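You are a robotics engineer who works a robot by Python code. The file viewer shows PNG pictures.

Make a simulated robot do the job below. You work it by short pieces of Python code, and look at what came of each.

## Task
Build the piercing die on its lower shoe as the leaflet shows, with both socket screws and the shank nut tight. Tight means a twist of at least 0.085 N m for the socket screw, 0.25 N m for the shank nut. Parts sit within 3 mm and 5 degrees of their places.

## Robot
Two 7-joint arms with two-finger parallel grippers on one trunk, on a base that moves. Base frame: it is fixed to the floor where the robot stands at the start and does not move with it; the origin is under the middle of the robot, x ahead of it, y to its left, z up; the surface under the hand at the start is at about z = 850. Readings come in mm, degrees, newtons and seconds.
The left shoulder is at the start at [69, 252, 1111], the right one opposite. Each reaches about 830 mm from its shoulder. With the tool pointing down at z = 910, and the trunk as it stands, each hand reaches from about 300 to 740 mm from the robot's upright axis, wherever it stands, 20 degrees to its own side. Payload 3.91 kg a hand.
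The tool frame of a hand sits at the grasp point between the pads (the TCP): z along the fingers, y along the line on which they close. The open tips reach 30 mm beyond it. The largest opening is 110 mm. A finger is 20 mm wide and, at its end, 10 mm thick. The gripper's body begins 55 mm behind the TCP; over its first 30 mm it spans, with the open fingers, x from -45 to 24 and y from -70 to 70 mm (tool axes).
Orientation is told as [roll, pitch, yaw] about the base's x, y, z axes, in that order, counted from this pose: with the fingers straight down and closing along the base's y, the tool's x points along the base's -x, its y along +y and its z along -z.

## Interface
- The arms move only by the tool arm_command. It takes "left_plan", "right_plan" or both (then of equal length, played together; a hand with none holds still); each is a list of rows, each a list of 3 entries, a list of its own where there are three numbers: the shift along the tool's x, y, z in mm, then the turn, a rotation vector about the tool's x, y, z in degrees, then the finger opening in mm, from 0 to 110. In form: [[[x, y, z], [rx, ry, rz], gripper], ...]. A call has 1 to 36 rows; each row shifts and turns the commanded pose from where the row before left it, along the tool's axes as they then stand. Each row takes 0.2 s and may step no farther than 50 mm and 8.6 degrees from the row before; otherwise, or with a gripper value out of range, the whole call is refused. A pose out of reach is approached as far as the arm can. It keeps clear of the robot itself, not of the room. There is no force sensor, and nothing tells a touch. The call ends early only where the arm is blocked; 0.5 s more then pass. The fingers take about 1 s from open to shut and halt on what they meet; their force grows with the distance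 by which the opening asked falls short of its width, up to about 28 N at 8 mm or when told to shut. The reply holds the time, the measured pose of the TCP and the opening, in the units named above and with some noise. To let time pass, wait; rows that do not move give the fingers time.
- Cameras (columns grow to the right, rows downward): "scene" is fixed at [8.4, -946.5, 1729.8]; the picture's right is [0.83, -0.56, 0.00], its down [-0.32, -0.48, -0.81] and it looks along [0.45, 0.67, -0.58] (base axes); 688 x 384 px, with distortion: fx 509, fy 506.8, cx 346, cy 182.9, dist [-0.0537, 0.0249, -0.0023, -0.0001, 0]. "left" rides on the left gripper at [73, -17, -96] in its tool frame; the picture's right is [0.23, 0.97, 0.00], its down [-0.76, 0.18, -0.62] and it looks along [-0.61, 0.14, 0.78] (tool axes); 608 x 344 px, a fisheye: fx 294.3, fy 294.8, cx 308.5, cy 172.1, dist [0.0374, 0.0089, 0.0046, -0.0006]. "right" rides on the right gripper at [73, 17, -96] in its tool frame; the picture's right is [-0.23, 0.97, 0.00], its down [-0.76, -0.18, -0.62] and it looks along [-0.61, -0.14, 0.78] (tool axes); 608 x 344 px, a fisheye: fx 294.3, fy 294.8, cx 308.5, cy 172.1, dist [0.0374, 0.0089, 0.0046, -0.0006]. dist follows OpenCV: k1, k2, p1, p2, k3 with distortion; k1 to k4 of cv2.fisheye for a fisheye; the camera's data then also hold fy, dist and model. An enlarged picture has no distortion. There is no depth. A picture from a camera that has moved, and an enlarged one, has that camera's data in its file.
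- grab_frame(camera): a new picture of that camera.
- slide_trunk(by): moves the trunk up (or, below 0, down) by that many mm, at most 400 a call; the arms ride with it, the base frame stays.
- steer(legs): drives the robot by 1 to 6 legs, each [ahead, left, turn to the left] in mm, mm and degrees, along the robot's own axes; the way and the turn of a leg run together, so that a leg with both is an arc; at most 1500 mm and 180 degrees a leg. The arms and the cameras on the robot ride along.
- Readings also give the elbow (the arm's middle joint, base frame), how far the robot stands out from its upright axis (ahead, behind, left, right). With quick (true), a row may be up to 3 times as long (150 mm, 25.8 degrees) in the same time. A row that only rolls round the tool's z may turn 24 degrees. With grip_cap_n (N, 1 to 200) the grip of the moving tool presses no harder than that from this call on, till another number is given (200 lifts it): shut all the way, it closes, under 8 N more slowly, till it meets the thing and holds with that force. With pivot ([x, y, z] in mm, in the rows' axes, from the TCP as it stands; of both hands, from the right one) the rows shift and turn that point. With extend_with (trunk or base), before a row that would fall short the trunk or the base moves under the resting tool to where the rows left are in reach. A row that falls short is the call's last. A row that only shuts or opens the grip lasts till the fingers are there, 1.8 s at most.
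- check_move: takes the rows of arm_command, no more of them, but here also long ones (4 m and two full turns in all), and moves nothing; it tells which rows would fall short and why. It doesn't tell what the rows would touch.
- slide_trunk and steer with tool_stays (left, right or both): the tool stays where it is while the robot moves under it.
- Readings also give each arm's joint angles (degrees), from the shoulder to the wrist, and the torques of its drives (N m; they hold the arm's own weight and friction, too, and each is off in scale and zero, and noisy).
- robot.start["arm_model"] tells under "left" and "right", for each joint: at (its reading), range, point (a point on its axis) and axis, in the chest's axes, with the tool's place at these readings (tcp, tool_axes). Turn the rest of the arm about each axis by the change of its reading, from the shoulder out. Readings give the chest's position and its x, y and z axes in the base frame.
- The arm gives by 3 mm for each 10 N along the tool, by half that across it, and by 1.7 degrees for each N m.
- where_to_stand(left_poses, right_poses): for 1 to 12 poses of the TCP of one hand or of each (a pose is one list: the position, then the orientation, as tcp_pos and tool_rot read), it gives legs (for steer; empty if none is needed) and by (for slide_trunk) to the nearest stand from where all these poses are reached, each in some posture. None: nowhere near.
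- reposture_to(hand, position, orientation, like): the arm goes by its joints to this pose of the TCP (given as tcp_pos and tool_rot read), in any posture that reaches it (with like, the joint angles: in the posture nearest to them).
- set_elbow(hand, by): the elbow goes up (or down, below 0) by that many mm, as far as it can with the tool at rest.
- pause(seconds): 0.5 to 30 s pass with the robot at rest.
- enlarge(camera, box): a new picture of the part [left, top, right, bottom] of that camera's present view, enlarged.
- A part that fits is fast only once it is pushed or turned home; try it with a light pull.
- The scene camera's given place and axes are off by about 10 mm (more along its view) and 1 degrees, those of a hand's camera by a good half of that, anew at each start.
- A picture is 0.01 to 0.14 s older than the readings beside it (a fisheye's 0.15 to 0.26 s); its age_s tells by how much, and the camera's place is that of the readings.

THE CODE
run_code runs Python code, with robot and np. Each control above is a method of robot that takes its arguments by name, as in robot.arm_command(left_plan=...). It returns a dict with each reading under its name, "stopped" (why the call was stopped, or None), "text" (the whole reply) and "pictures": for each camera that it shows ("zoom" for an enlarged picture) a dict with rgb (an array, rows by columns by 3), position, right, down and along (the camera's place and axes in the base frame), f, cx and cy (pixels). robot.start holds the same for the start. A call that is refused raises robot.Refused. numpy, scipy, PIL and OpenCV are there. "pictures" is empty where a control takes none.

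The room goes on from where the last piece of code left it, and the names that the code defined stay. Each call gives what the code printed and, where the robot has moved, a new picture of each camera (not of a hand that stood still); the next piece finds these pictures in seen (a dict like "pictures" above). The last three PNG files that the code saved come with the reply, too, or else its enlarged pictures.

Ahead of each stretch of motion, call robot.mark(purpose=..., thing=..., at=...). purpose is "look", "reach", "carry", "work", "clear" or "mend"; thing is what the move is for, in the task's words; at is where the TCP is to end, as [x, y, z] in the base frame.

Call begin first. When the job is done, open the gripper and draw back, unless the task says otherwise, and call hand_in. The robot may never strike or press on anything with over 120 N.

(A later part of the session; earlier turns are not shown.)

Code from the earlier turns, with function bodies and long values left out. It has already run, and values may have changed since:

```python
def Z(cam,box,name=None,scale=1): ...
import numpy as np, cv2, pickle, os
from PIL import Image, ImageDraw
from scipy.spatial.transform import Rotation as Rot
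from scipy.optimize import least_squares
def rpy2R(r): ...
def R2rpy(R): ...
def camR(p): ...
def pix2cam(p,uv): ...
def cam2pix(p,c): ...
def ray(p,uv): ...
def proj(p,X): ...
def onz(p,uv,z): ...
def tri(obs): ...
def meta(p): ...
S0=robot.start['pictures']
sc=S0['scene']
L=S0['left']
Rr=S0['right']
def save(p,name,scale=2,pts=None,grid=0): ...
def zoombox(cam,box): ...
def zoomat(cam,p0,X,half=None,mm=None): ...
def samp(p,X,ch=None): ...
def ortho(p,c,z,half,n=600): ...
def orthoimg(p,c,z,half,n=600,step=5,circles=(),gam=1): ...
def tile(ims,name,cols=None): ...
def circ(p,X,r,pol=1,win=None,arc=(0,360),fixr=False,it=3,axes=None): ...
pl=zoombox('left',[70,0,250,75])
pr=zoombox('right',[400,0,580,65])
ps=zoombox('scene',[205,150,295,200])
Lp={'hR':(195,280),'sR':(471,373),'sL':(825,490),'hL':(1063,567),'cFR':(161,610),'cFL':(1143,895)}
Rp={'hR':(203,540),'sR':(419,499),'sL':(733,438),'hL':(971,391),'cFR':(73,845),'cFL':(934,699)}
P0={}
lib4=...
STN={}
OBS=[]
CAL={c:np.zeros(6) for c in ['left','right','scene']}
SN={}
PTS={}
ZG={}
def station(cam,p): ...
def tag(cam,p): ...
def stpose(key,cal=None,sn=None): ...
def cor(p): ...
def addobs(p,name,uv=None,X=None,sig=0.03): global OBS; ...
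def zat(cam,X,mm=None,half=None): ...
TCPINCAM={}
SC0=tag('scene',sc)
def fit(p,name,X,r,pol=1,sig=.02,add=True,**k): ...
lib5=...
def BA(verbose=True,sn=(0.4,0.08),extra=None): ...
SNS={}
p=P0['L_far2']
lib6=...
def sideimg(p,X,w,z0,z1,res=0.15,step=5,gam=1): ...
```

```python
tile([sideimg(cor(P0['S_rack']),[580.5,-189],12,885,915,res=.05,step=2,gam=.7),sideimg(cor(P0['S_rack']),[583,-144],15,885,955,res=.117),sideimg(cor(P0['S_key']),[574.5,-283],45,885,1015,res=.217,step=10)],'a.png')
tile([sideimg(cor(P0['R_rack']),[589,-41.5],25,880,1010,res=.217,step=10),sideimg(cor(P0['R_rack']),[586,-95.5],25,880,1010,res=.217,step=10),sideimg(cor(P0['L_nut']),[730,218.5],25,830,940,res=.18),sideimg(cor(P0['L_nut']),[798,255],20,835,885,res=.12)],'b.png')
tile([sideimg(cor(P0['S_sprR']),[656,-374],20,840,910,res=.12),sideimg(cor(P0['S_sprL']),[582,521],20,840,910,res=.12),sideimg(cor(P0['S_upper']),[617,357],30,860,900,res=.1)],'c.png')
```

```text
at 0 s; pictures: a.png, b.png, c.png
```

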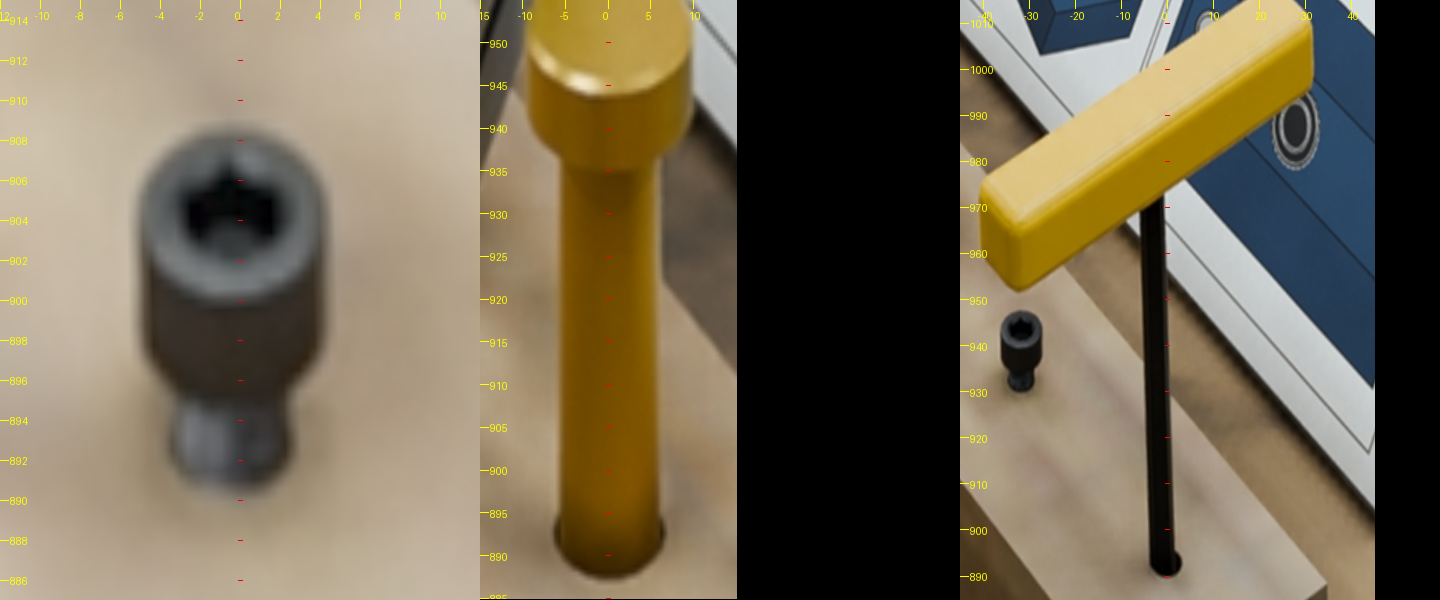

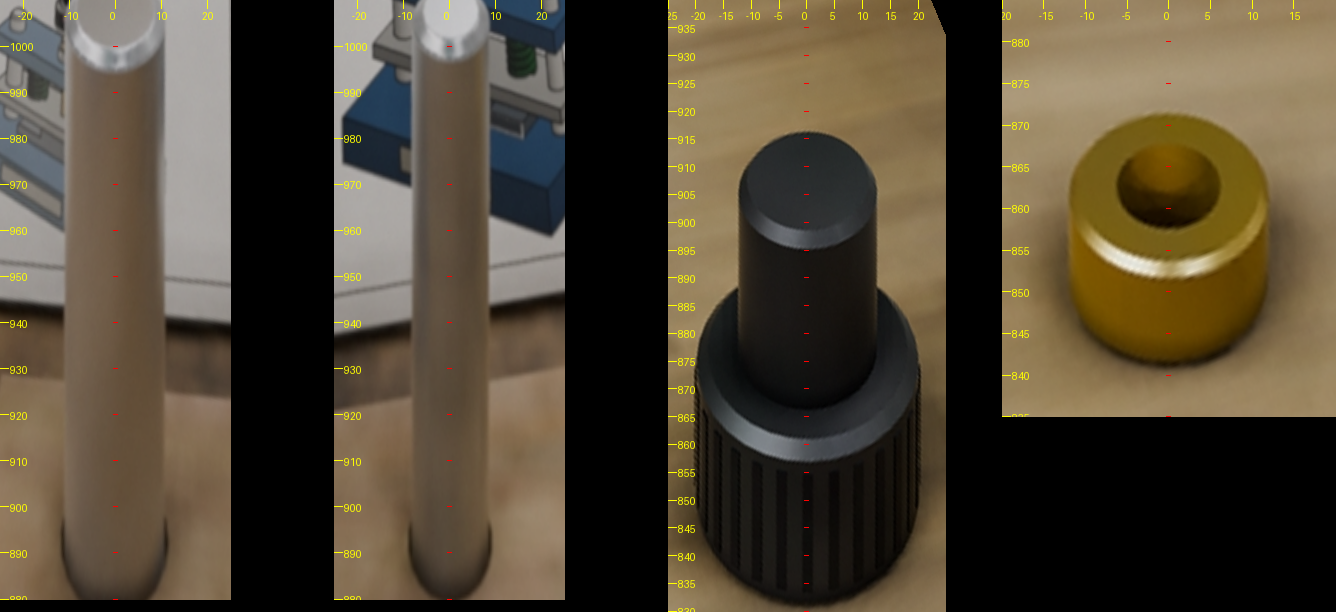

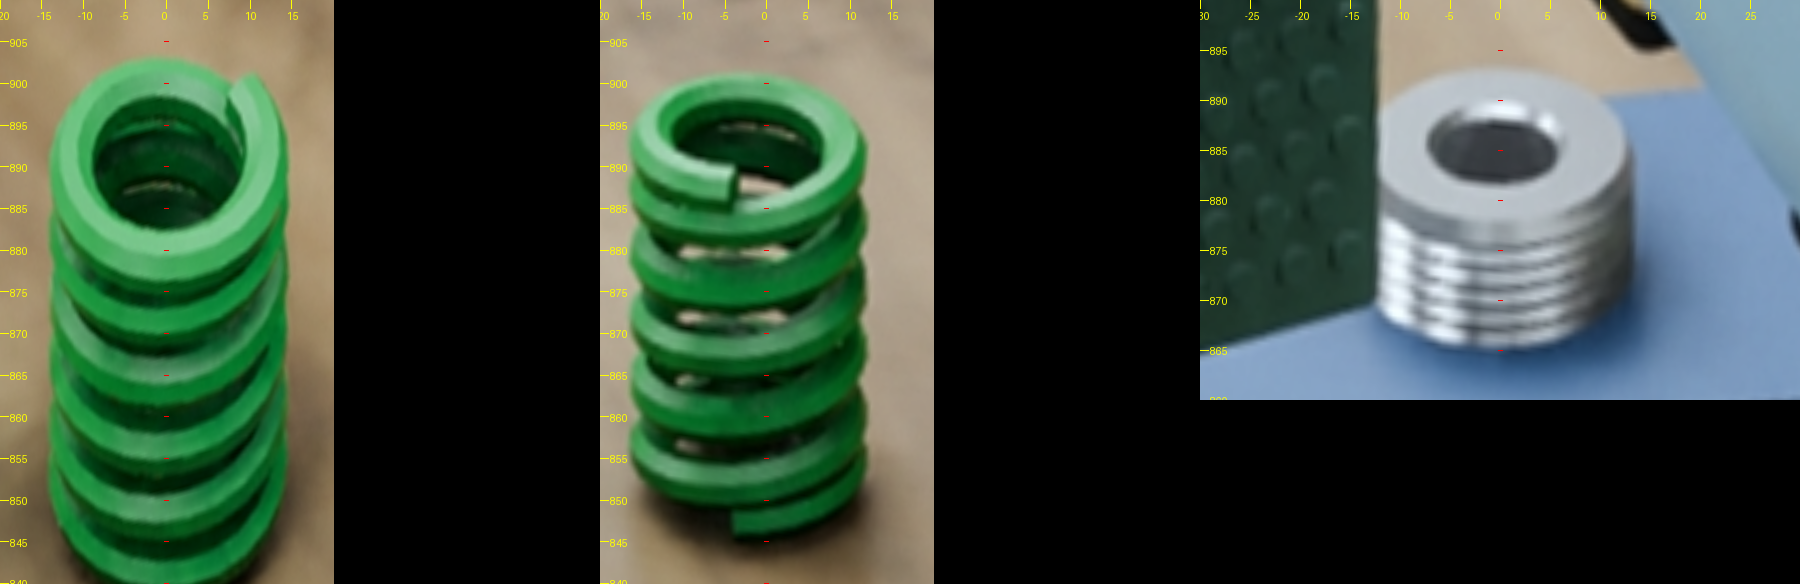

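```python
lib7 = r'''
CMD={}; LAST={}
def rel(p0,R0_,p1,R1_):
    return (R0_.T@(np.array(p1,float)-p0)), np.degrees(Rot.from_matrix(R0_.T@R1_).as_rotvec())
def chk(hand,poses,g=60):
    p,R=CMD[hand][:2]; rows=[]
    for q in poses:
        R1=rpy2R(q[3:]); d,r=rel(p,R,q[:3],R1); rows.append([d.tolist(),r.tolist(),g]); p,R=np.array(q[:3],float),R1
    return robot.check_move(**{hand+'_plan':rows})['text']
'''
exec(lib7)
for h in ['left','right']:
    CMD[h]=[np.array(robot.start[h+'_tcp_pos']),rpy2R([0,0,0]),110.]
print(robot.where_to_stand(right_poses=[[467,-256,885,0,0,90],[414,178,925,0,0,86],[574,-283,1010,0,0,90],[419,265,1030,0,0,0],[419,265,1150,0,0,0],[656,-374,905,0,0,0],[324,-171,885,0,0,-90],[589,-41,1100,0,0,0]],left_poses=[[798,255,885,0,0,0],[414,178,945,0,0,0],[582,521,905,0,0,0],[730,218,890,0,0,0]])['text'])
print(chk('right',[[467,-256,1000,0,0,90],[467,-256,885,0,0,90],[414,178,1000,0,0,86],[414,178,925,0,0,86]]))
print(chk('right',[[467,-256,1000,0,0,-90],[467,-256,885,0,0,-90],[414,0,1000,0,0,-94],[414,178,925,0,0,-94]]))
print(chk('left',[[798,255,1000,0,0,0],[798,255,885,0,0,0]]))
```

```text
legs: None
by: None
right hand would fall short: row 1, 2, 3, 4 (row 1: joint 6, 7 at its end (1 is at the shoulder); short by 71.0 mm and 27.0 degrees; the last pose is in reach with the trunk moved by 50.0 mm; with extend_with the robot looks for a place from which the rows are in reach)
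right hand would fall short: row 4 (row 4: the arm would meet the robot's body; short by 12.0 mm and 0.0 degrees; the last pose is in reach with the trunk moved by 50.0 mm; with extend_with the robot looks for a place from which the rows are in reach)
left hand would fall short: row 1, 2 (row 1: joint 2 at its end (1 is at the shoulder); short by 177.0 mm and 0.0 degrees; no clear posture reaches the last pose from here; it does with the base 200.0 mm ahead and 0.0 to the left; with extend_with the robot looks for a place from which the rows are in reach)
at 0 s; pictures: scene
```

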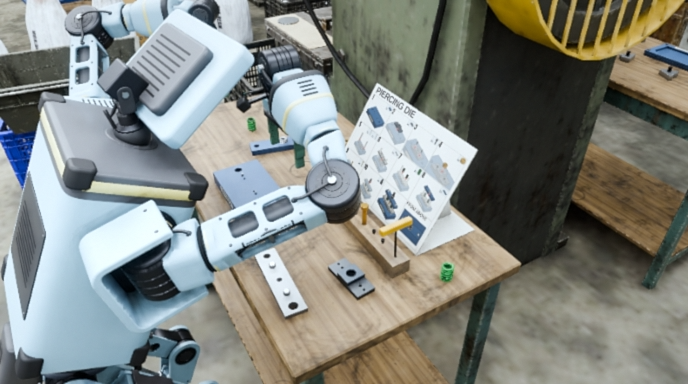

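```python
lib8 = r'''
AM=robot.start['arm_model']
def _rot(a,t):
    K=np.array([[0,-a[2],a[1]],[a[2],0,-a[0]],[-a[1],a[0],0]]); return np.eye(3)+np.sin(t)*K+(1-np.cos(t))*K@K
def fk(h,q,chest,full=False):
    m=AM[h]; R=np.eye(3); t=np.zeros(3); pts=[]; axs=[]
    for i in range(7):
        a=np.array(m['axis'][i]); a=a/np.linalg.norm(a); p=np.array(m['point'][i]); pts.append(R@p+t); axs.append(R@a)
        Ri=_rot(a,np.radians(q[i]-m['at'][i])); t=t+R@(p-Ri@p); R=R@Ri
    cp,cR=chest; P=cp+cR@(R@np.array(m['tcp'])+t); Rt=cR@R@np.array(m['tool_axes']).T
    if full: return P,Rt,np.array([cp+cR@p for p in pts]),np.array([cR@a for a in axs])
    return P,Rt
def chestof(r): return np.array(r['chest position']),np.array(r['chest axes']).T
def ik(h,P,R,chest,q0,it=60):
    q=np.array(q0,float); lo,hi=np.array(AM[h]['range']).T
    for k in range(it):
        p,Rt,pts,axs=fk(h,q,chest,True)
        e=np.r_[(P-p)/200,Rot.from_matrix(R@Rt.T).as_rotvec()]
        if np.linalg.norm(e)<5e-4: break
        J=np.r_[np.cross(axs,p-pts).T/200,axs.T]
        free=np.ones(7,bool)
        for _ in range(3):
            Jf=J*free; dq=Jf.T@np.linalg.solve(Jf@Jf.T+1e-3*np.eye(6),e)
            bad=((q>=hi)&(dq>0))|((q<=lo)&(dq<0))
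            if not (bad&free).any(): break
            free&=~bad
        dq=np.degrees(dq); dq*=min(1,15/max(np.abs(dq).max(),1e-9)); q=np.clip(q+dq,lo,hi)
    return q,np.linalg.norm(e)*200,pts[3]
'''
exec(lib8)
CH=chestof(robot.start)
for h in ['left','right']:
    P,R,pts,axs=fk(h,AM[h]['at'],CH,True); print(P,R2rpy(R)); print(pts); print(np.linalg.norm(np.diff(pts,axis=0),axis=1))
def tryp(h,poses,chest,q0=None):
    q=q0 if q0 is not None else AM[h]['at']; p0,R0_=fk(h,q,chest)
    for x in poses:
        R1=rpy2R(x[3:]); rv=Rot.from_matrix(R0_.T@R1).as_rotvec()
        for s in np.linspace(0,1,9)[1:]:
            q,e,el=ik(h,p0+(np.array(x[:3])-p0)*s,R0_@Rot.from_rotvec(rv*s).as_matrix(),chest,q)
        print(x,np.round(q),'err %.1f'%e,np.round(el)); p0,R0_=np.array(x[:3],float),R1
    return q
tryp('right',[[467,-256,885,0,0,0],[467,-256,885,0,0,-90],[414,178,925,0,0,-94],[414,178,925,0,0,0],[414,178,925,0,0,86],[414,214,1020,0,0,86],[419,265,1030,0,0,86],[419,265,1150,0,0,86],[589,-41,1000,0,0,0],[589,-41,1100,0,0,0],[574,-283,1010,0,0,0],[656,-374,905,0,0,0],[324,-171,885,0,0,0]],CH);
tryp('left',[[582,521,905,0,0,0],[617,357,885,0,0,0],[730,218,890,0,0,0],[798,255,885,0,0,0],[414,178,945,0,0,0],[414,178,1040,0,0,0]],CH);
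for hand,poses in [('left',[[798,255,885,0,0,0]]),('left',[[730,218,890,0,0,0]]),('left',[[798,255,885,0,0,0],[414,178,945,0,0,0]]),('right',[[414,178,925,0,0,86],[467,-256,885,0,0,90]]),('right',[[419,265,1130,0,0,86],[589,-41,1100,0,0,0]]),('right',[[656,-374,905,0,0,0]])]:
    print(hand,poses,robot.where_to_stand(**{hand+'_poses':poses})['text'])
```

```text
[ 427.14  366.1  1135.1 ] [ 0.01 -0.03  0.08]
[[  69.1   182.3  1110.41]
 [  69.1   252.3  1110.41]
 [  88.42  335.3  1162.47]
 [ 160.92  518.6  1290.13]
 [ 255.06  484.1  1312.77]
 [ 426.92  366.1  1325.07]
 [ 426.99  366.1  1270.06]]
[ 70.    99.86 234.84 102.79 208.83  55.01]
[ 427.68  -61.4  1137.32] [ 0.05 -0.03 -0.1 ]
[[  69.1  -181.7  1110.41]
 [  69.1  -251.7  1110.41]
 [ 161.57 -284.1  1129.63]
 [ 383.46 -333.7  1188.54]
 [ 416.88 -250.3  1238.39]
 [ 427.6   -61.6  1327.33]
 [ 427.57  -61.6  1272.36]]
[ 70.    99.85 234.87 102.75 208.88  54.97]
[467, -256, 885, 0, 0, 0] [ 102.   54.  -75.  114.  -99.   95. -121.] err 0.0 [ 282. -502. 1052.]
[467, -256, 885, 0, 0, -90] [  99.   53.  -71.  114. -100.   97.  -32.] err 0.1 [ 282. -500. 1042.]
[414, 178, 925, 0, 0, -94] [ 109.  -18.  -78.   73. -104.  102.    2.] err 0.1 [ 374. -123. 1061.]
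[414, 178, 925, 0, 0, 0] [112. -17. -82.  73. -99.  98. -91.] err 0.1 [ 377. -126. 1079.]
[414, 178, 925, 0, 0, 86] [ 127.  -14.  -98.   74.  -81.   83. -172.] err 33.6 [ 385. -144. 1093.]
[414, 214, 1020, 0, 0, 86] [ 130.  -19.  -84.   63.  -81.   95. -172.] err 51.7 [ 370. -107. 1128.]
[419, 265, 1030, 0, 0, 86] [ 135.  -23.  -87.   60.  -79.   86. -172.] err 57.8 [ 361.  -95. 1151.]
[419, 265, 1150, 0, 0, 86] [ 147.  -23.  -79.   56.  -73.   92. -172.] err 67.7 [ 346.  -96. 1213.]
[589, -41, 1000, 0, 0, 0] [ 131.   10.  -97.   67.  -77.   91. -124.] err 0.0 [ 395. -281. 1179.]
[589, -41, 1100, 0, 0, 0] [ 139.    7.  -93.   58.  -72.  100. -128.] err 0.0 [ 383. -261. 1226.]
[574, -283, 1010, 0, 0, 0] [ 134.   44.  -97.   85.  -80.   94. -139.] err 0.0 [ 323. -460. 1174.]
[656, -374, 905, 0, 0, 0] [ 122.   37. -100.   53.  -83.   85. -164.] err 0.0 [ 353. -428. 1119.]
[324, -171, 885, 0, 0, 0] [ 124.   47. -104.  141.  -96.   81.  -86.] err 0.0 [ 317. -475. 1125.]
[582, 521, 905, 0, 0, 0] [-36. 130.  38.  62. 121. -70.  -0.] err 0.1 [ 288.  494. 1184.]
[617, 357, 885, 0, 0, 0] [-39. 145.  40.  70. 122. -64.  19.] err 0.0 [ 341.  428. 1194.]
[730, 218, 890, 0, 0, 0] [-66. 147.  94.  53.  84. -82.  37.] err 132.7 [ 364.  409. 1113.]
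[798, 255, 885, 0, 0, 0] [-66. 147.  94.  44.  83. -75.  30.] err 168.6 [ 364.  409. 1107.]
[414, 178, 945, 0, 0, 0] [-62. 134.  96. 124.  92. -95.  78.] err 0.0 [ 321.  471. 1109.]
[414, 178, 1040, 0, 0, 0] [ -52.  136.  102.  120.  105. -103.   78.] err 0.0 [ 324.  464. 1155.]
left [[798, 255, 885, 0, 0, 0]] legs: [[150.0, 0.0, 0.0], [0.0, 0.0, -15.0]]
by: 0.0
left [[730, 218, 890, 0, 0, 0]] legs: [[150.0, 0.0, 0.0]]
by: 0.0
left [[798, 255, 885, 0, 0, 0], [414, 178, 945, 0, 0, 0]] legs: [[150.0, 225.0, 0.0], [0.0, 0.0, -15.0]]
by: 0.0
right [[414, 178, 925, 0, 0, 86], [467, -256, 885, 0, 0, 90]] legs: [[0.0, 75.0, 0.0]]
by: 0.0
right [[419, 265, 1130, 0, 0, 86], [589, -41, 1100, 0, 0, 0]] legs: [[75.0, 150.0, 0.0]]
by: 0.0
right [[656, -374, 905, 0, 0, 0]] legs: [[75.0, -75.0, 0.0]]
by: 0.0
at 0 s; pictures: scene
```

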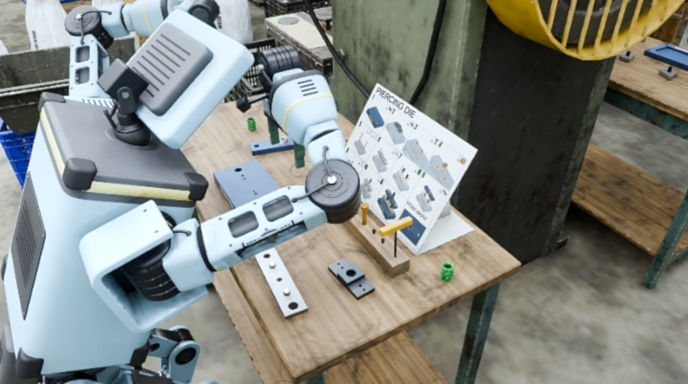

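```python
p=tag('scene',zoombox('scene',[225,45,345,175])); 
def T2B(h,X,pose=None):
    P,R=pose or (np.array(robot.start[h+'_tcp_pos']),rpy2R(robot.start[h+'_tool_rot'])); return P+np.atleast_2d(X)@R.T
pts=[[0,0,0],[73,17,-96]]+[[x,y,z] for x in (-45,24) for y in(-70,70) for z in (-55,-85)]+[[x,y,30] for x in(-10,10) for y in (-55,55)]
save(p,'a.png',2,proj(cor(p),T2B('right',pts)))
p=tag('scene',zoombox('scene',[60,230,380,384])); save(p,'b.png',2)
p=tag('left',zoombox('left',[0,0,160,120])); save(p,'c.png',1.5)
```

```text
at 0 s; pictures: a.png, b.png, c.png
```

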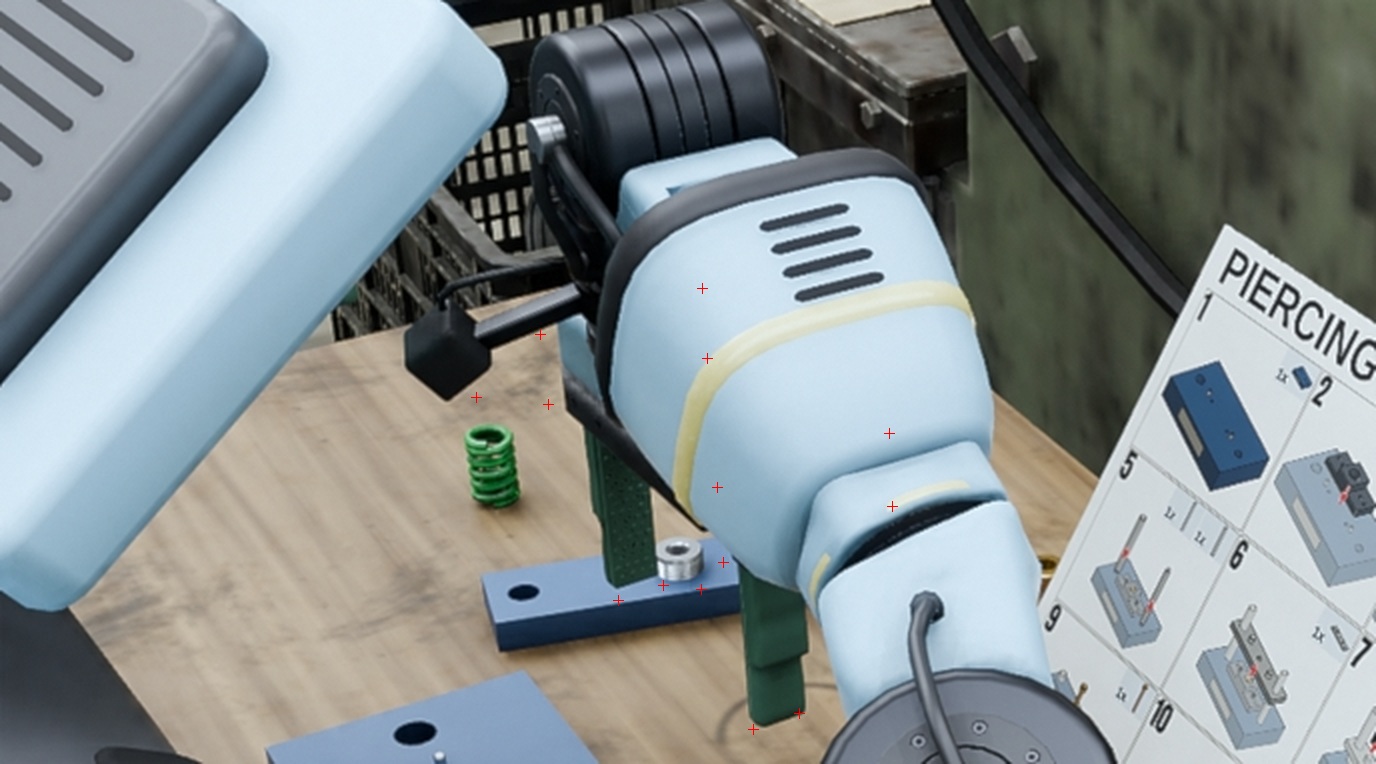

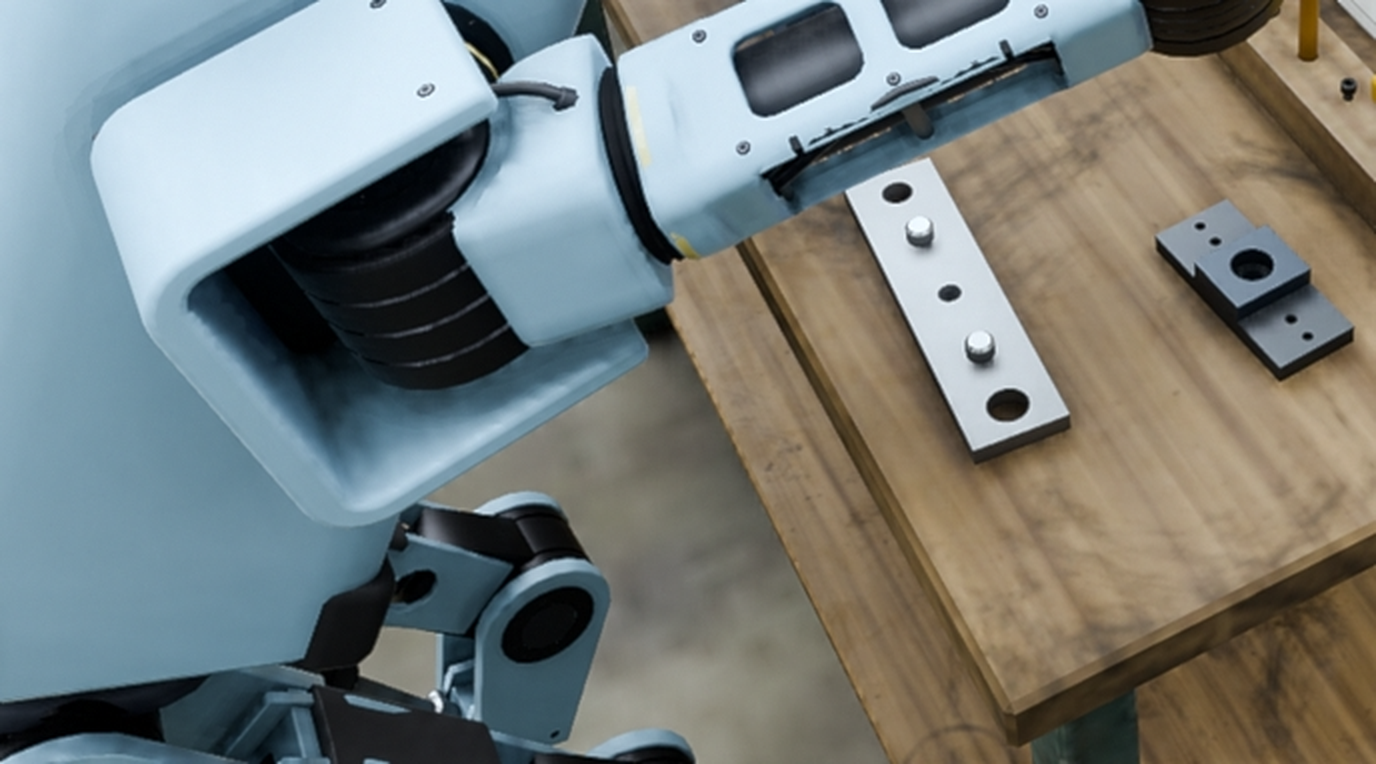

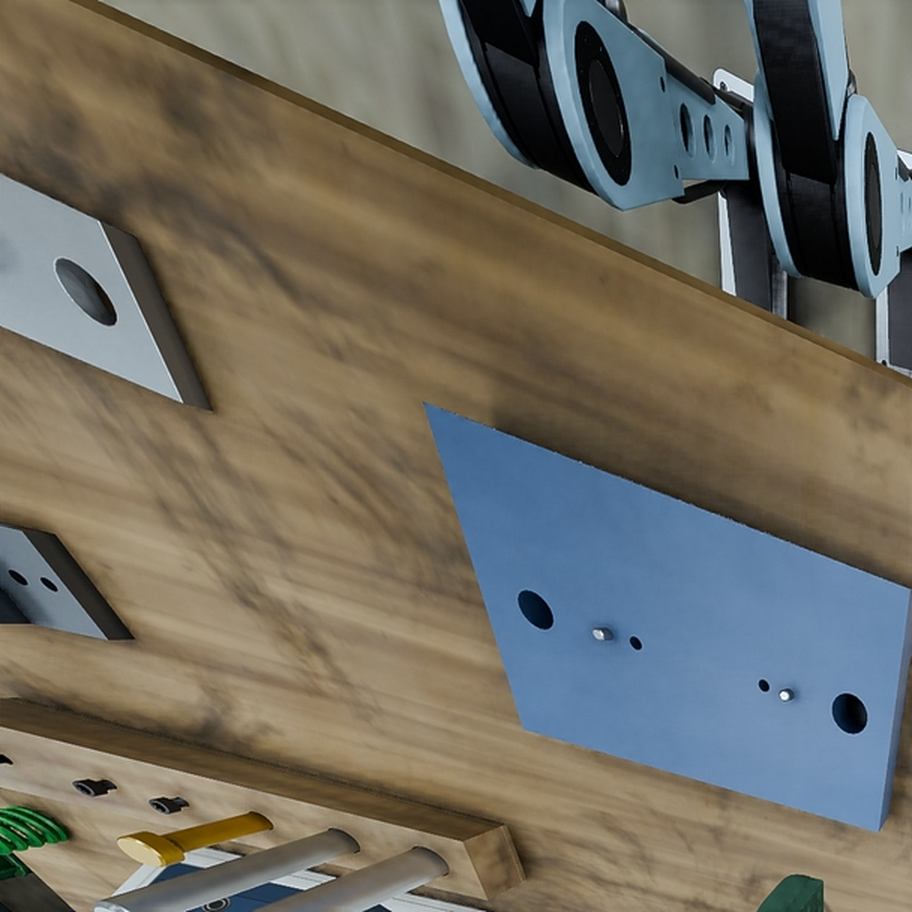

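```python
def chk_at(hand,poses,stand,cur=(0,0,0)):
    out=[]
    for q in poses:
        a=np.radians(cur[2]-stand[2]); Rz=np.array([[np.cos(a),-np.sin(a)],[np.sin(a),np.cos(a)]])
        xy=Rz@(np.array(q[:2])-stand[:2])+cur[:2]; out.append([xy[0],xy[1],q[2],q[3],q[4],q[5]-stand[2]+cur[2]])
    return chk(hand,out)
seqs={'die':[[467,-256,1000,0,0,0],[467,-256,895,0,0,0],[414,0,1000,0,0,0],[414,178,1000,0,0,-3],[414,178,930,0,0,-3]],
'screw':[[580,-189,1060,0,0,-90],[580,-189,928,0,0,-90],[580,-189,1000,0,0,-90],[450,-150,1000,0,0,-90],[416,213,1000,0,0,-93],[416,213,935,0,0,-93]],
'key':[[574,-283,1060,0,0,0],[574,-283,1005,0,0,0],[574,-283,1080,0,0,0],[416,213,1060,0,0,60],[416,213,1040,0,0,-60],[416,213,1040,0,0,-160],[416,213,1040,0,0,-250]],
'post':[[589,-41,1060,0,0,0],[589,-41,1010,0,0,0],[589,-41,1080,0,0,0],[419,265,1080,0,0,0],[419,265,1010,0,0,0]],
'strip':[[324,-171,1000,0,0,-97],[324,-171,883,0,0,-97],[324,-171,950,0,0,-97],[380,0,1070,0,0,-180],[414,178,1070,0,0,-273.5],[414,178,947,0,0,-273.5]],
'strip2':[[324,-171,1000,0,0,82.5],[324,-171,883,0,0,82.5],[324,-171,950,0,0,82.5],[380,0,1070,0,0,0],[414,178,1070,0,0,-93.5],[414,178,947,0,0,-93.5]],
'spring':[[656,-374,980,0,0,0],[656,-374,905,0,0,0]],
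'punch':[[583,-144,1060,0,0,0],[583,-144,970,0,0,0],[583,-144,1060,0,0,0],[414,178,1140,0,0,0],[414,178,1030,0,0,0]]}
for st in [(0,100,0),(30,100,0),(0,150,0)]:
    print(st)
    for k,s in seqs.items(): print('  ',k,chk_at('right',s,st)[:230])
```

```text
(0, 100, 0)
   die every row is in reach
   screw every row is in reach
   key every row is in reach
   post right hand would fall short: row 4, 5 (row 4: the arm would meet the robot's body; short by 32.0 mm and 0.0 degrees; the last pose is in reach with the trunk moved by 50.0 mm; with extend_with the robot looks for a place from whic
   strip every row is in reach
   strip2 right hand would fall short: row 1, 2, 3, 4 (row 1: joint 6, 7 at its end (1 is at the shoulder); short by 26.0 mm and 8.0 degrees; another posture of the arm reaches the last pose; with extend_with the robot looks for a place fro
   spring right hand would fall short: row 1, 2 (row 1: joint 7 at its end (1 is at the shoulder); short by 35.0 mm and 0.0 degrees; another posture of the arm reaches the last pose; with extend_with the robot looks for a place from which t
   punch every row is in reach
(30, 100, 0)
   die every row is in reach
   screw every row is in reach
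   key every row is in reach
   post right hand would fall short: row 4, 5 (row 4: the arm would meet the robot's body; short by 31.0 mm and 0.0 degrees; the last pose is in reach with the trunk moved by 50.0 mm; with extend_with the robot looks for a place from whic
   strip right hand would fall short: row 1, 2, 3, 4, 5, 6 (row 1: joint 4 at its end (1 is at the shoulder); short by 28.0 mm and 9.0 degrees; another posture of the arm reaches the last pose; with extend_with the robot looks for a place 
   strip2 right hand would fall short: row 1, 2, 3, 4 (row 1: joint 4, 7 at its end (1 is at the shoulder); short by 29.0 mm and 8.0 degrees; another posture of the arm reaches the last pose; with extend_with the robot looks for a place fro
   spring right hand would fall short: row 1, 2 (row 1: joint 7 at its end (1 is at the shoulder); short by 9.0 mm and 0.0 degrees; another posture of the arm reaches the last pose; with extend_with the robot looks for a place from which th
   punch every row is in reach
(0, 150, 0)
   die every row is in reach
   screw every row is in reach
   key every row is in reach
   post every row is in reach
   strip every row is in reach
   strip2 right hand would fall short: row 1, 2, 3, 4 (row 1: joint 7 at its end (1 is at the shoulder); short by 57.0 mm and 15.0 degrees; another posture of the arm reaches the last pose; with extend_with the robot looks for a place from 
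   spring right hand would fall short: row 1, 2 (row 1: joint 7 at its end (1 is at the shoulder); short by 73.0 mm and 0.0 degrees; the last pose is in reach with the trunk moved by -50.0 mm; with extend_with the robot looks for a place fr
   punch every row is in reach
at 0 s; pictures: scene
```

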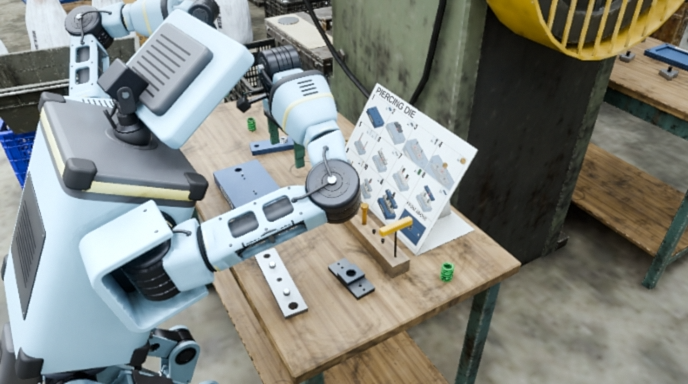

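```python
pa=tag('right',zoombox('right',[0,0,200,110])); pb=tag('right',zoombox('right',[420,0,608,110])); pc=tag('scene',zoombox('scene',[100,250,340,384])); pd=tag('scene',zoombox('scene',[270,270,520,384]))
tile([Image.fromarray(pa['rgb']),Image.fromarray(pb['rgb'])],'a.png')
save(pc,'b.png',2); save(pd,'c.png',2)
```

```text
at 0 s; pictures: a.png, b.png, c.png
```

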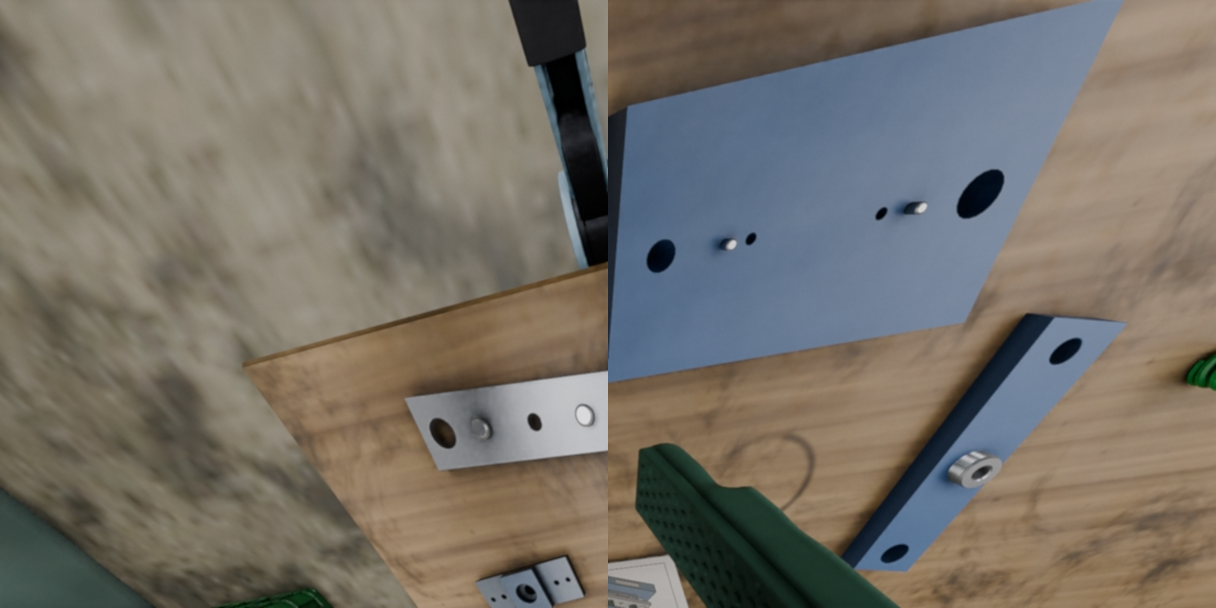

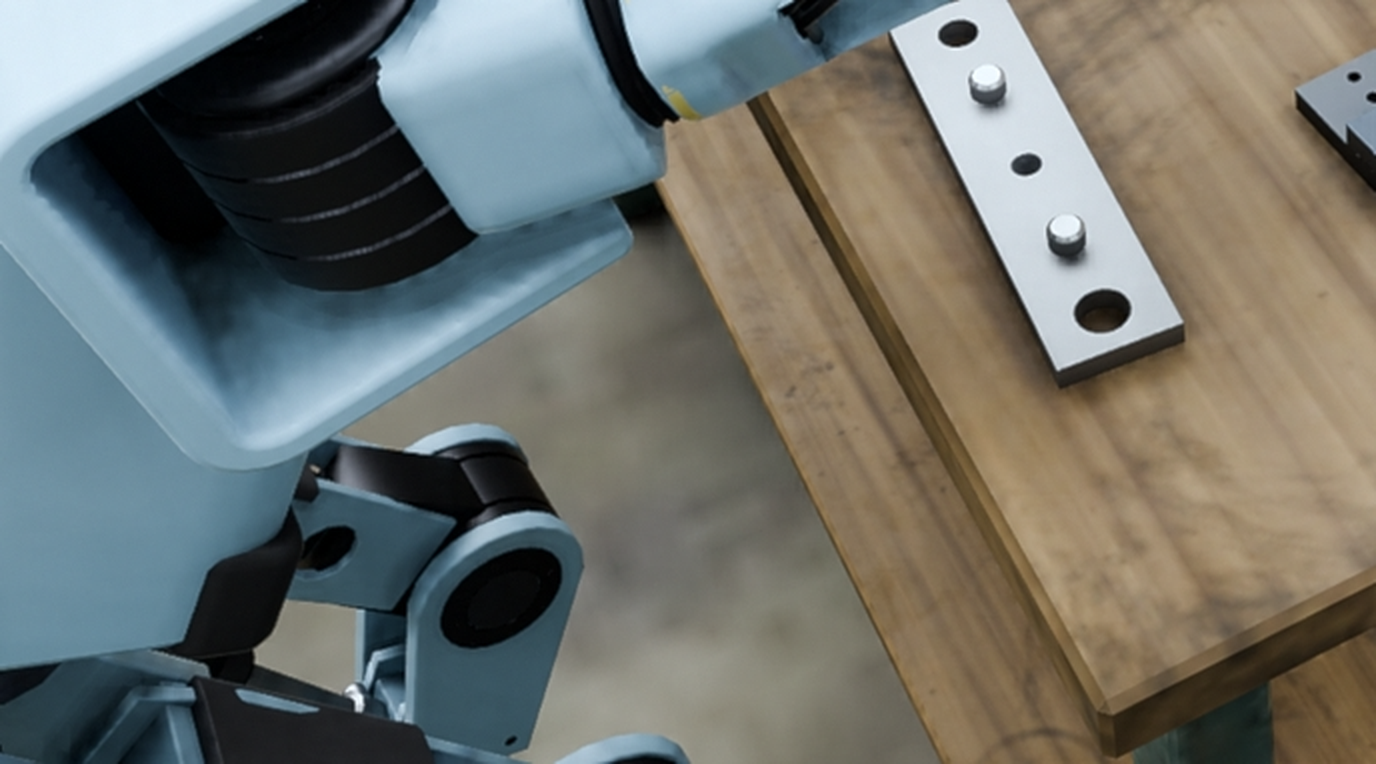

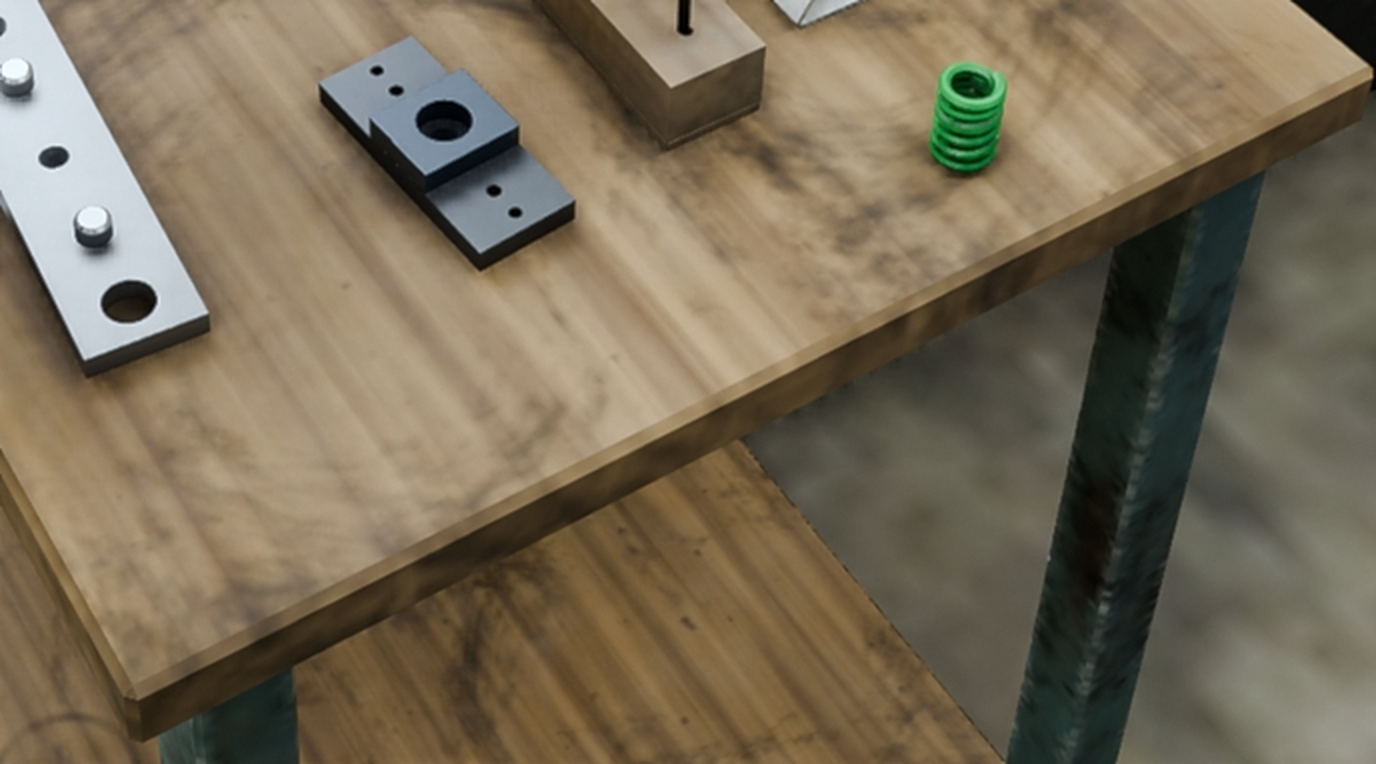

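```python
c=cor(pc); d=cor(pd)
print('table front',onz(c,np.array([[770,95],[1107,700]])/2,851),'far corner',onz(d,np.array([1372,70])/2,851))
for z in (150,200,250,300):
    print(z,'shelf front',onz(c,np.array([[665,195],[940,760]])/2,z).ravel(),'back',onz(d,np.array([[745,440],[1005,760]])/2,z).ravel())
def ony(p,uv,y):
    o,dd=ray(p,uv); return (o+dd*((y-o[1])/dd[:,1])[:,None]).squeeze()
for y in(-100,-140): print('knee',ony(c,np.array([[500,597],[582,560],[640,740],[690,760]])/2,y).ravel())
l=cor(P0['L_far2'])
print(onz(l,[[60,0],[608,255]],851))
for y in (-60,-30,100): print(ony(l,[[1032-608,68],[1045-608,147]],y).ravel())
for z in (100,200,300): print(onz(l,[[1120-608,50],[1120-608,205]],z).ravel())
```

```text
table front [[ 256.05  -59.92  851.  ]
 [ 235.21 -401.12  851.  ]] far corner [ 839.98 -439.9   851.  ]
150 shelf front [349.03 588.02 150.   313.74  49.38 150.  ] back [ 864.56  -41.68  150.    845.38 -320.3   150.  ]
200 shelf front [338.1  539.69 200.   303.93  18.09 200.  ] back [ 837.32  -70.09  200.    818.75 -339.89  200.  ]
250 shelf front [327.18 491.35 250.   294.13 -13.2  250.  ] back [ 810.09  -98.5   250.    792.12 -359.48  250.  ]
300 shelf front [316.26 443.02 300.   284.32 -44.5  300.  ] back [ 782.85 -126.91  300.    765.49 -379.08  300.  ]
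knee [  86.07 -100.    672.99  122.91 -100.    670.72  125.8  -100.    530.23  145.37 -100.    496.41]
knee [  82.15 -140.    723.36  117.24 -140.    721.2   119.99 -140.    587.4   138.62 -140.    555.19]
[[253.32 -38.83 851.  ]
 [271.7  258.7  851.  ]]
[ 96.9  -60.   449.47 148.57 -60.   447.04]
[115.63 -30.   506.59 163.52 -30.   504.34]
[196.77 100.   754.08 228.32 100.   752.6 ]
[ -68.34  -92.78  100.     92.31 -112.7   100.  ]
[-31.08 -53.58 200.   115.38 -71.74 200.  ]
[  6.18 -14.38 300.   138.45 -30.78 300.  ]
at 0 s; pictures: none, as the robot has not moved
```

```python
F={}
for h,cams in [('left',L),('right',Rr)]:
    ims=[]
    for s in(-1,1):
        X=T2B(h,[0,s*55,24])[0]; p=tag(h,zoomat(h,cor(cams),X,half=30)); F[h,s]=p
        save(p,'t.png',1,proj(cor(p),T2B(h,[[10,s*55,30],[-10,s*55,30],[10,s*65,30]]))); ims.append(Image.open('t.png').point(lambda v:255*(v/255)**.6).copy())
    tile(ims,h+'.png')
```

```text
at 0 s; pictures: left.png, t.png, right.png
```

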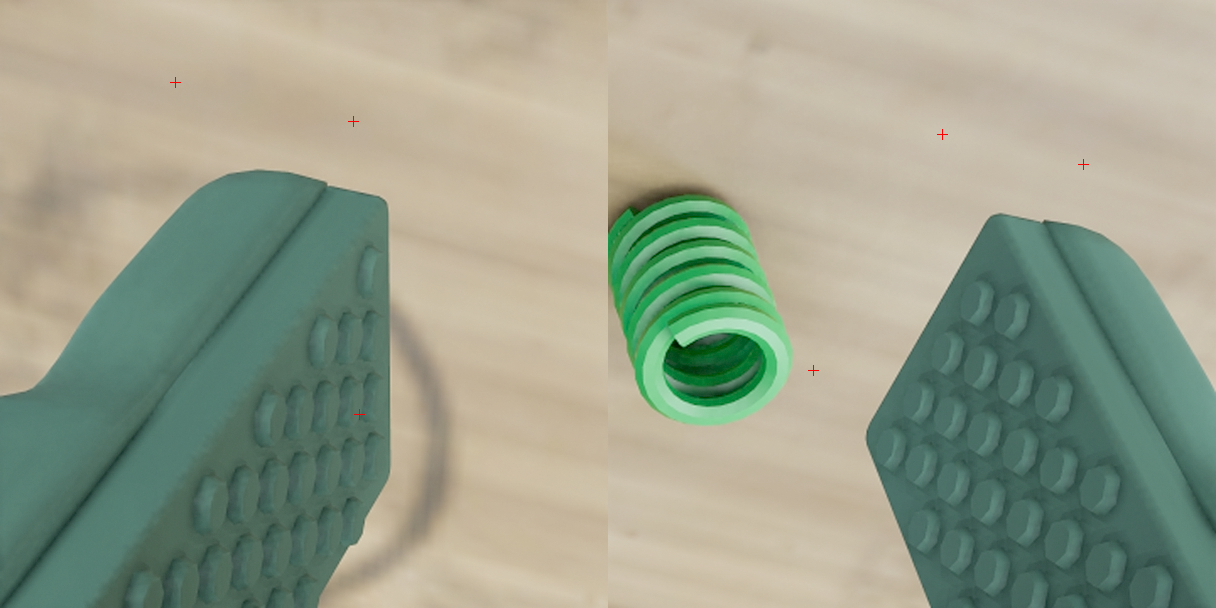

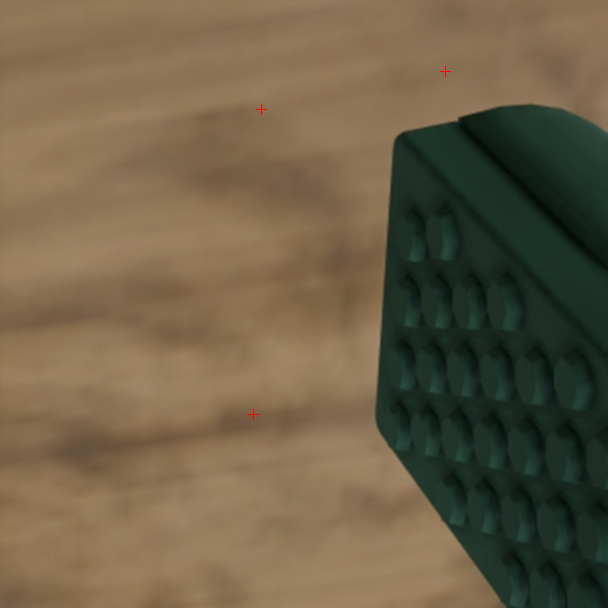

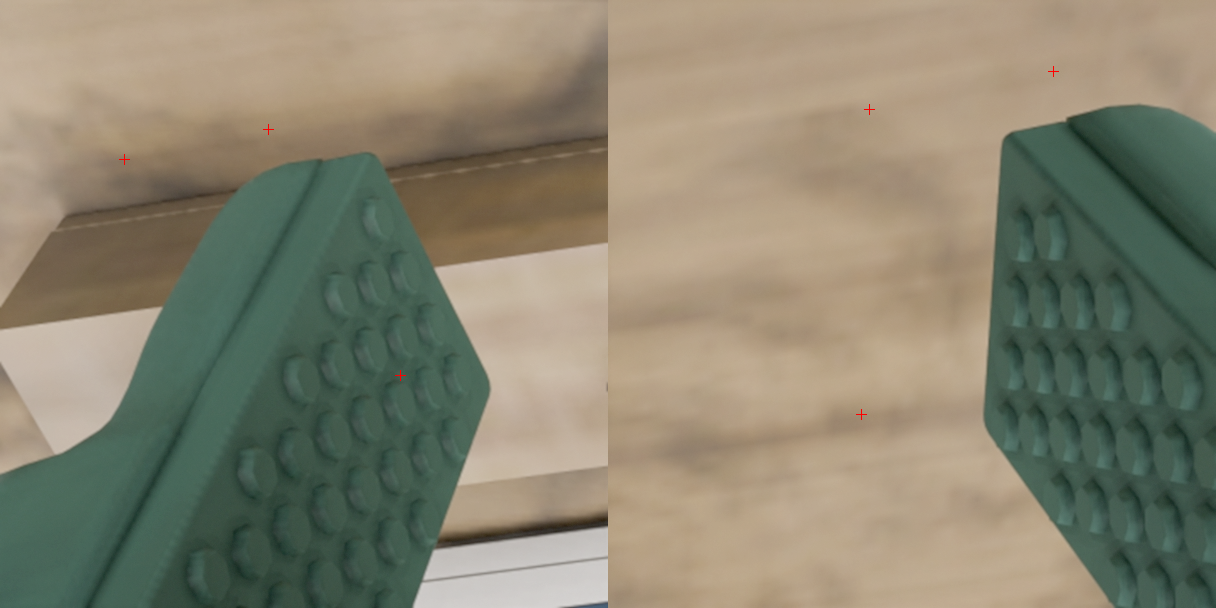

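```python
NM={}
for h,s in [('left',-1),('right',1)]:
    M=np.array([[-s*0.2272,0.9739,0],[-0.7608,-s*0.1777,-0.6241],[-0.6079,-s*0.1416,0.7813]]).T; u,_,vt=np.linalg.svd(M)
    NM[h]=(np.array([73.,s*17,-96]),u@vt); TCPINCAM[h]=-NM[h][1].T@NM[h][0]
def mount(h,c=None):
    c=CAL[h] if c is None else c; t,R=NM[h]; return t+R@c[:3],R@Rot.from_rotvec(np.radians(c[3:])).as_matrix()
FO=[]
for h,s,pts in [('left',-1,[(388,198),(391,477)]),('left',1,[(387,212),(257,436)]),('right',-1,[(373,151),(492,390)]),('right',1,[(395,134),(376,423)])]:
    for sx,uv in zip((1,-1),pts): FO.append((h,sx,s,110.,pix2cam(F[h,s],uv)[0]))
def fres(x):
    r=[]
    for h,sx,s,w,d in FO:
        c=np.r_[x[:3] if h=='left' else x[3:6],CAL[h][3:]]; t,R=mount(h,c); v=R.T@(np.array([sx*x[6],s*(w/2+x[7]),30+x[8]])-t); r+=list((v/np.linalg.norm(v)-d)*150/0.15)
    return np.r_[r,(x[6]-10)/.7,x[7]/.7,x[8]/.7]
s=least_squares(fres,np.r_[np.zeros(6),10,0,0]); print(s.x,s.cost,np.sqrt(np.diag(np.linalg.inv(s.jac.T@s.jac)))); print(s.fun.round(1))
for h,c in [('left',s.x[:3]),('right',s.x[3:6])]: print(mount(h,np.r_[c,0,0,0])[0])
```

```text
[-0.75 -4.43  0.83 -8.8   0.41  4.05  9.58  0.07 -0.  ] 4.031811885202977 [0.08 0.49 1.9  0.14 0.51 1.86 0.13 0.69 0.7 ]
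[-0.1  1.   0.2 -0.3  1.1  0.   0.  -1.2 -0.1  0.5 -1.1 -0.1 -0.   0.9  0.1  0.2 -0.5  0.  -0.1 -0.9 -0.2 -0.   0.4  0.1 -0.6  0.1 -0. ]
[ 75.7  -18.4  -92.59]
[ 72.23   7.78 -93.09]
at 0 s; pictures: none, as the robot has not moved
```

```python
lib5=lib5.replace("C['left']/[3,3,3,.4,.4,.4],C['right']/[3,3,3,.4,.4,.4],C['scene']/[7,7,12,.7,.7,.7]","C['left']/[5,5,5,.5,.5,.5],C['right']/[5,5,5,.5,.5,.5],C['scene']/[8,8,15,.8,.8,.8],fing(C,x[-3:])")
lib5=lib5.replace("+[PTS[n] for n in names])","+[PTS[n] for n in names]+[FP])").replace("x[18+6*nk:].reshape(-1,3)","x[18+6*nk:-3].reshape(-1,3)").replace("C,N,P=un(s.x);","FP[:]=s.x[-3:]; C,N,P=un(s.x);").replace("SNS={}","")
exec(lib5); FP=np.array([9.6,0,0.])
def fing(C,f):
    r=[]; M={h:mount(h,C[h]) for h in ('left','right')}
    for h,sx,s,w,d in FO:
        t,R=M[h]; v=R.T@(np.array([sx*f[0],s*(w/2+f[1]),30+f[2]])-t); r+=list((v/np.linalg.norm(v)-d)*150/0.25)
    return np.r_[r,(f[0]-10)/.7,f[1]/.7,f[2]/.7]
BA(sn=(0.8,0.08)); print(FP,SN)
```

```text
cost 9.2 n 45
left [ 0.02 -4.52  0.21 -0.56 -0.51 -0.44] +- [0.45 0.6  1.67 0.15 0.15 0.09]
right [-8.61  0.7   3.74  0.17  0.18 -0.27] +- [0.39 0.61 1.64 0.15 0.13 0.09]
scene [ -3.77   2.12 -11.7   -0.31  -0.37  -0.02] +- [4.72 3.96 5.98 0.18 0.17 0.22]
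cFL [489.1  283.55 884.48] +- [1.33 0.81 2.11]
cFR [475.77  54.17 884.48] +- [1.28 0.72 2.11]
cNR [336.17  62.4  884.48] +- [1.13 0.71 2.11]
die1 [ 465.53 -213.74  861.37] +- [1.42 1.48 2.5 ]
die2 [ 465.94 -228.7   861.37] +- [1.44 1.55 2.5 ]
die3 [ 467.98 -300.59  861.38] +- [1.49 1.92 2.5 ]
die4 [ 468.45 -315.56  861.38] +- [1.51 2.   2.5 ]
dieC [ 466.97 -264.6   873.03] +- [1.46 1.73 2.49]
hL [417.96 260.69 884.48] +- [1.19 0.72 2.11]
hR [407.55  85.06 884.49] +- [1.16 0.65 2.11]
rkFL [616.68 -19.97 888.52] +- [1.67 0.93 2.26]
rkNL [566.71 -16.39 888.52] +- [1.52 0.88 2.26]
sL [414.89 208.8  884.48] +- [1.18 0.66 2.11]
sR [410.64 136.96 884.48] +- [1.17 0.63 2.11]
stB [ 311.52 -267.05  860.99] +- [1.32 1.65 2.41]
stC [ 322.88 -179.91  860.99] +- [1.24 1.27 2.41]
stS [334.14 -92.75 860.99] +- [1.24 1.16 2.41]
upB [701.2  328.33 868.22] +- [1.92 1.08 2.27]
upS [532.64 378.19 868.23] +- [1.45 1.06 2.27]
[ 9.61  0.2  -0.11] {('left', np.float64(353.8), np.float64(349.6), np.float64(1229.9), np.float64(0.6071), np.float64(0.1416), np.float64(-0.7819)): array([ 0.33, -0.06,  0.78, -0.01, -0.02, -0.  ]), ('right', np.float64(355.4), np.float64(-44.2), np.float64(1234.9), np.float64(0.6068), np.float64(-0.1423), np.float64(-0.782)): array([-0.27,  0.08, -0.78, -0.01,  0.01,  0.03])}
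at 0 s; pictures: none, as the robot has not moved
```

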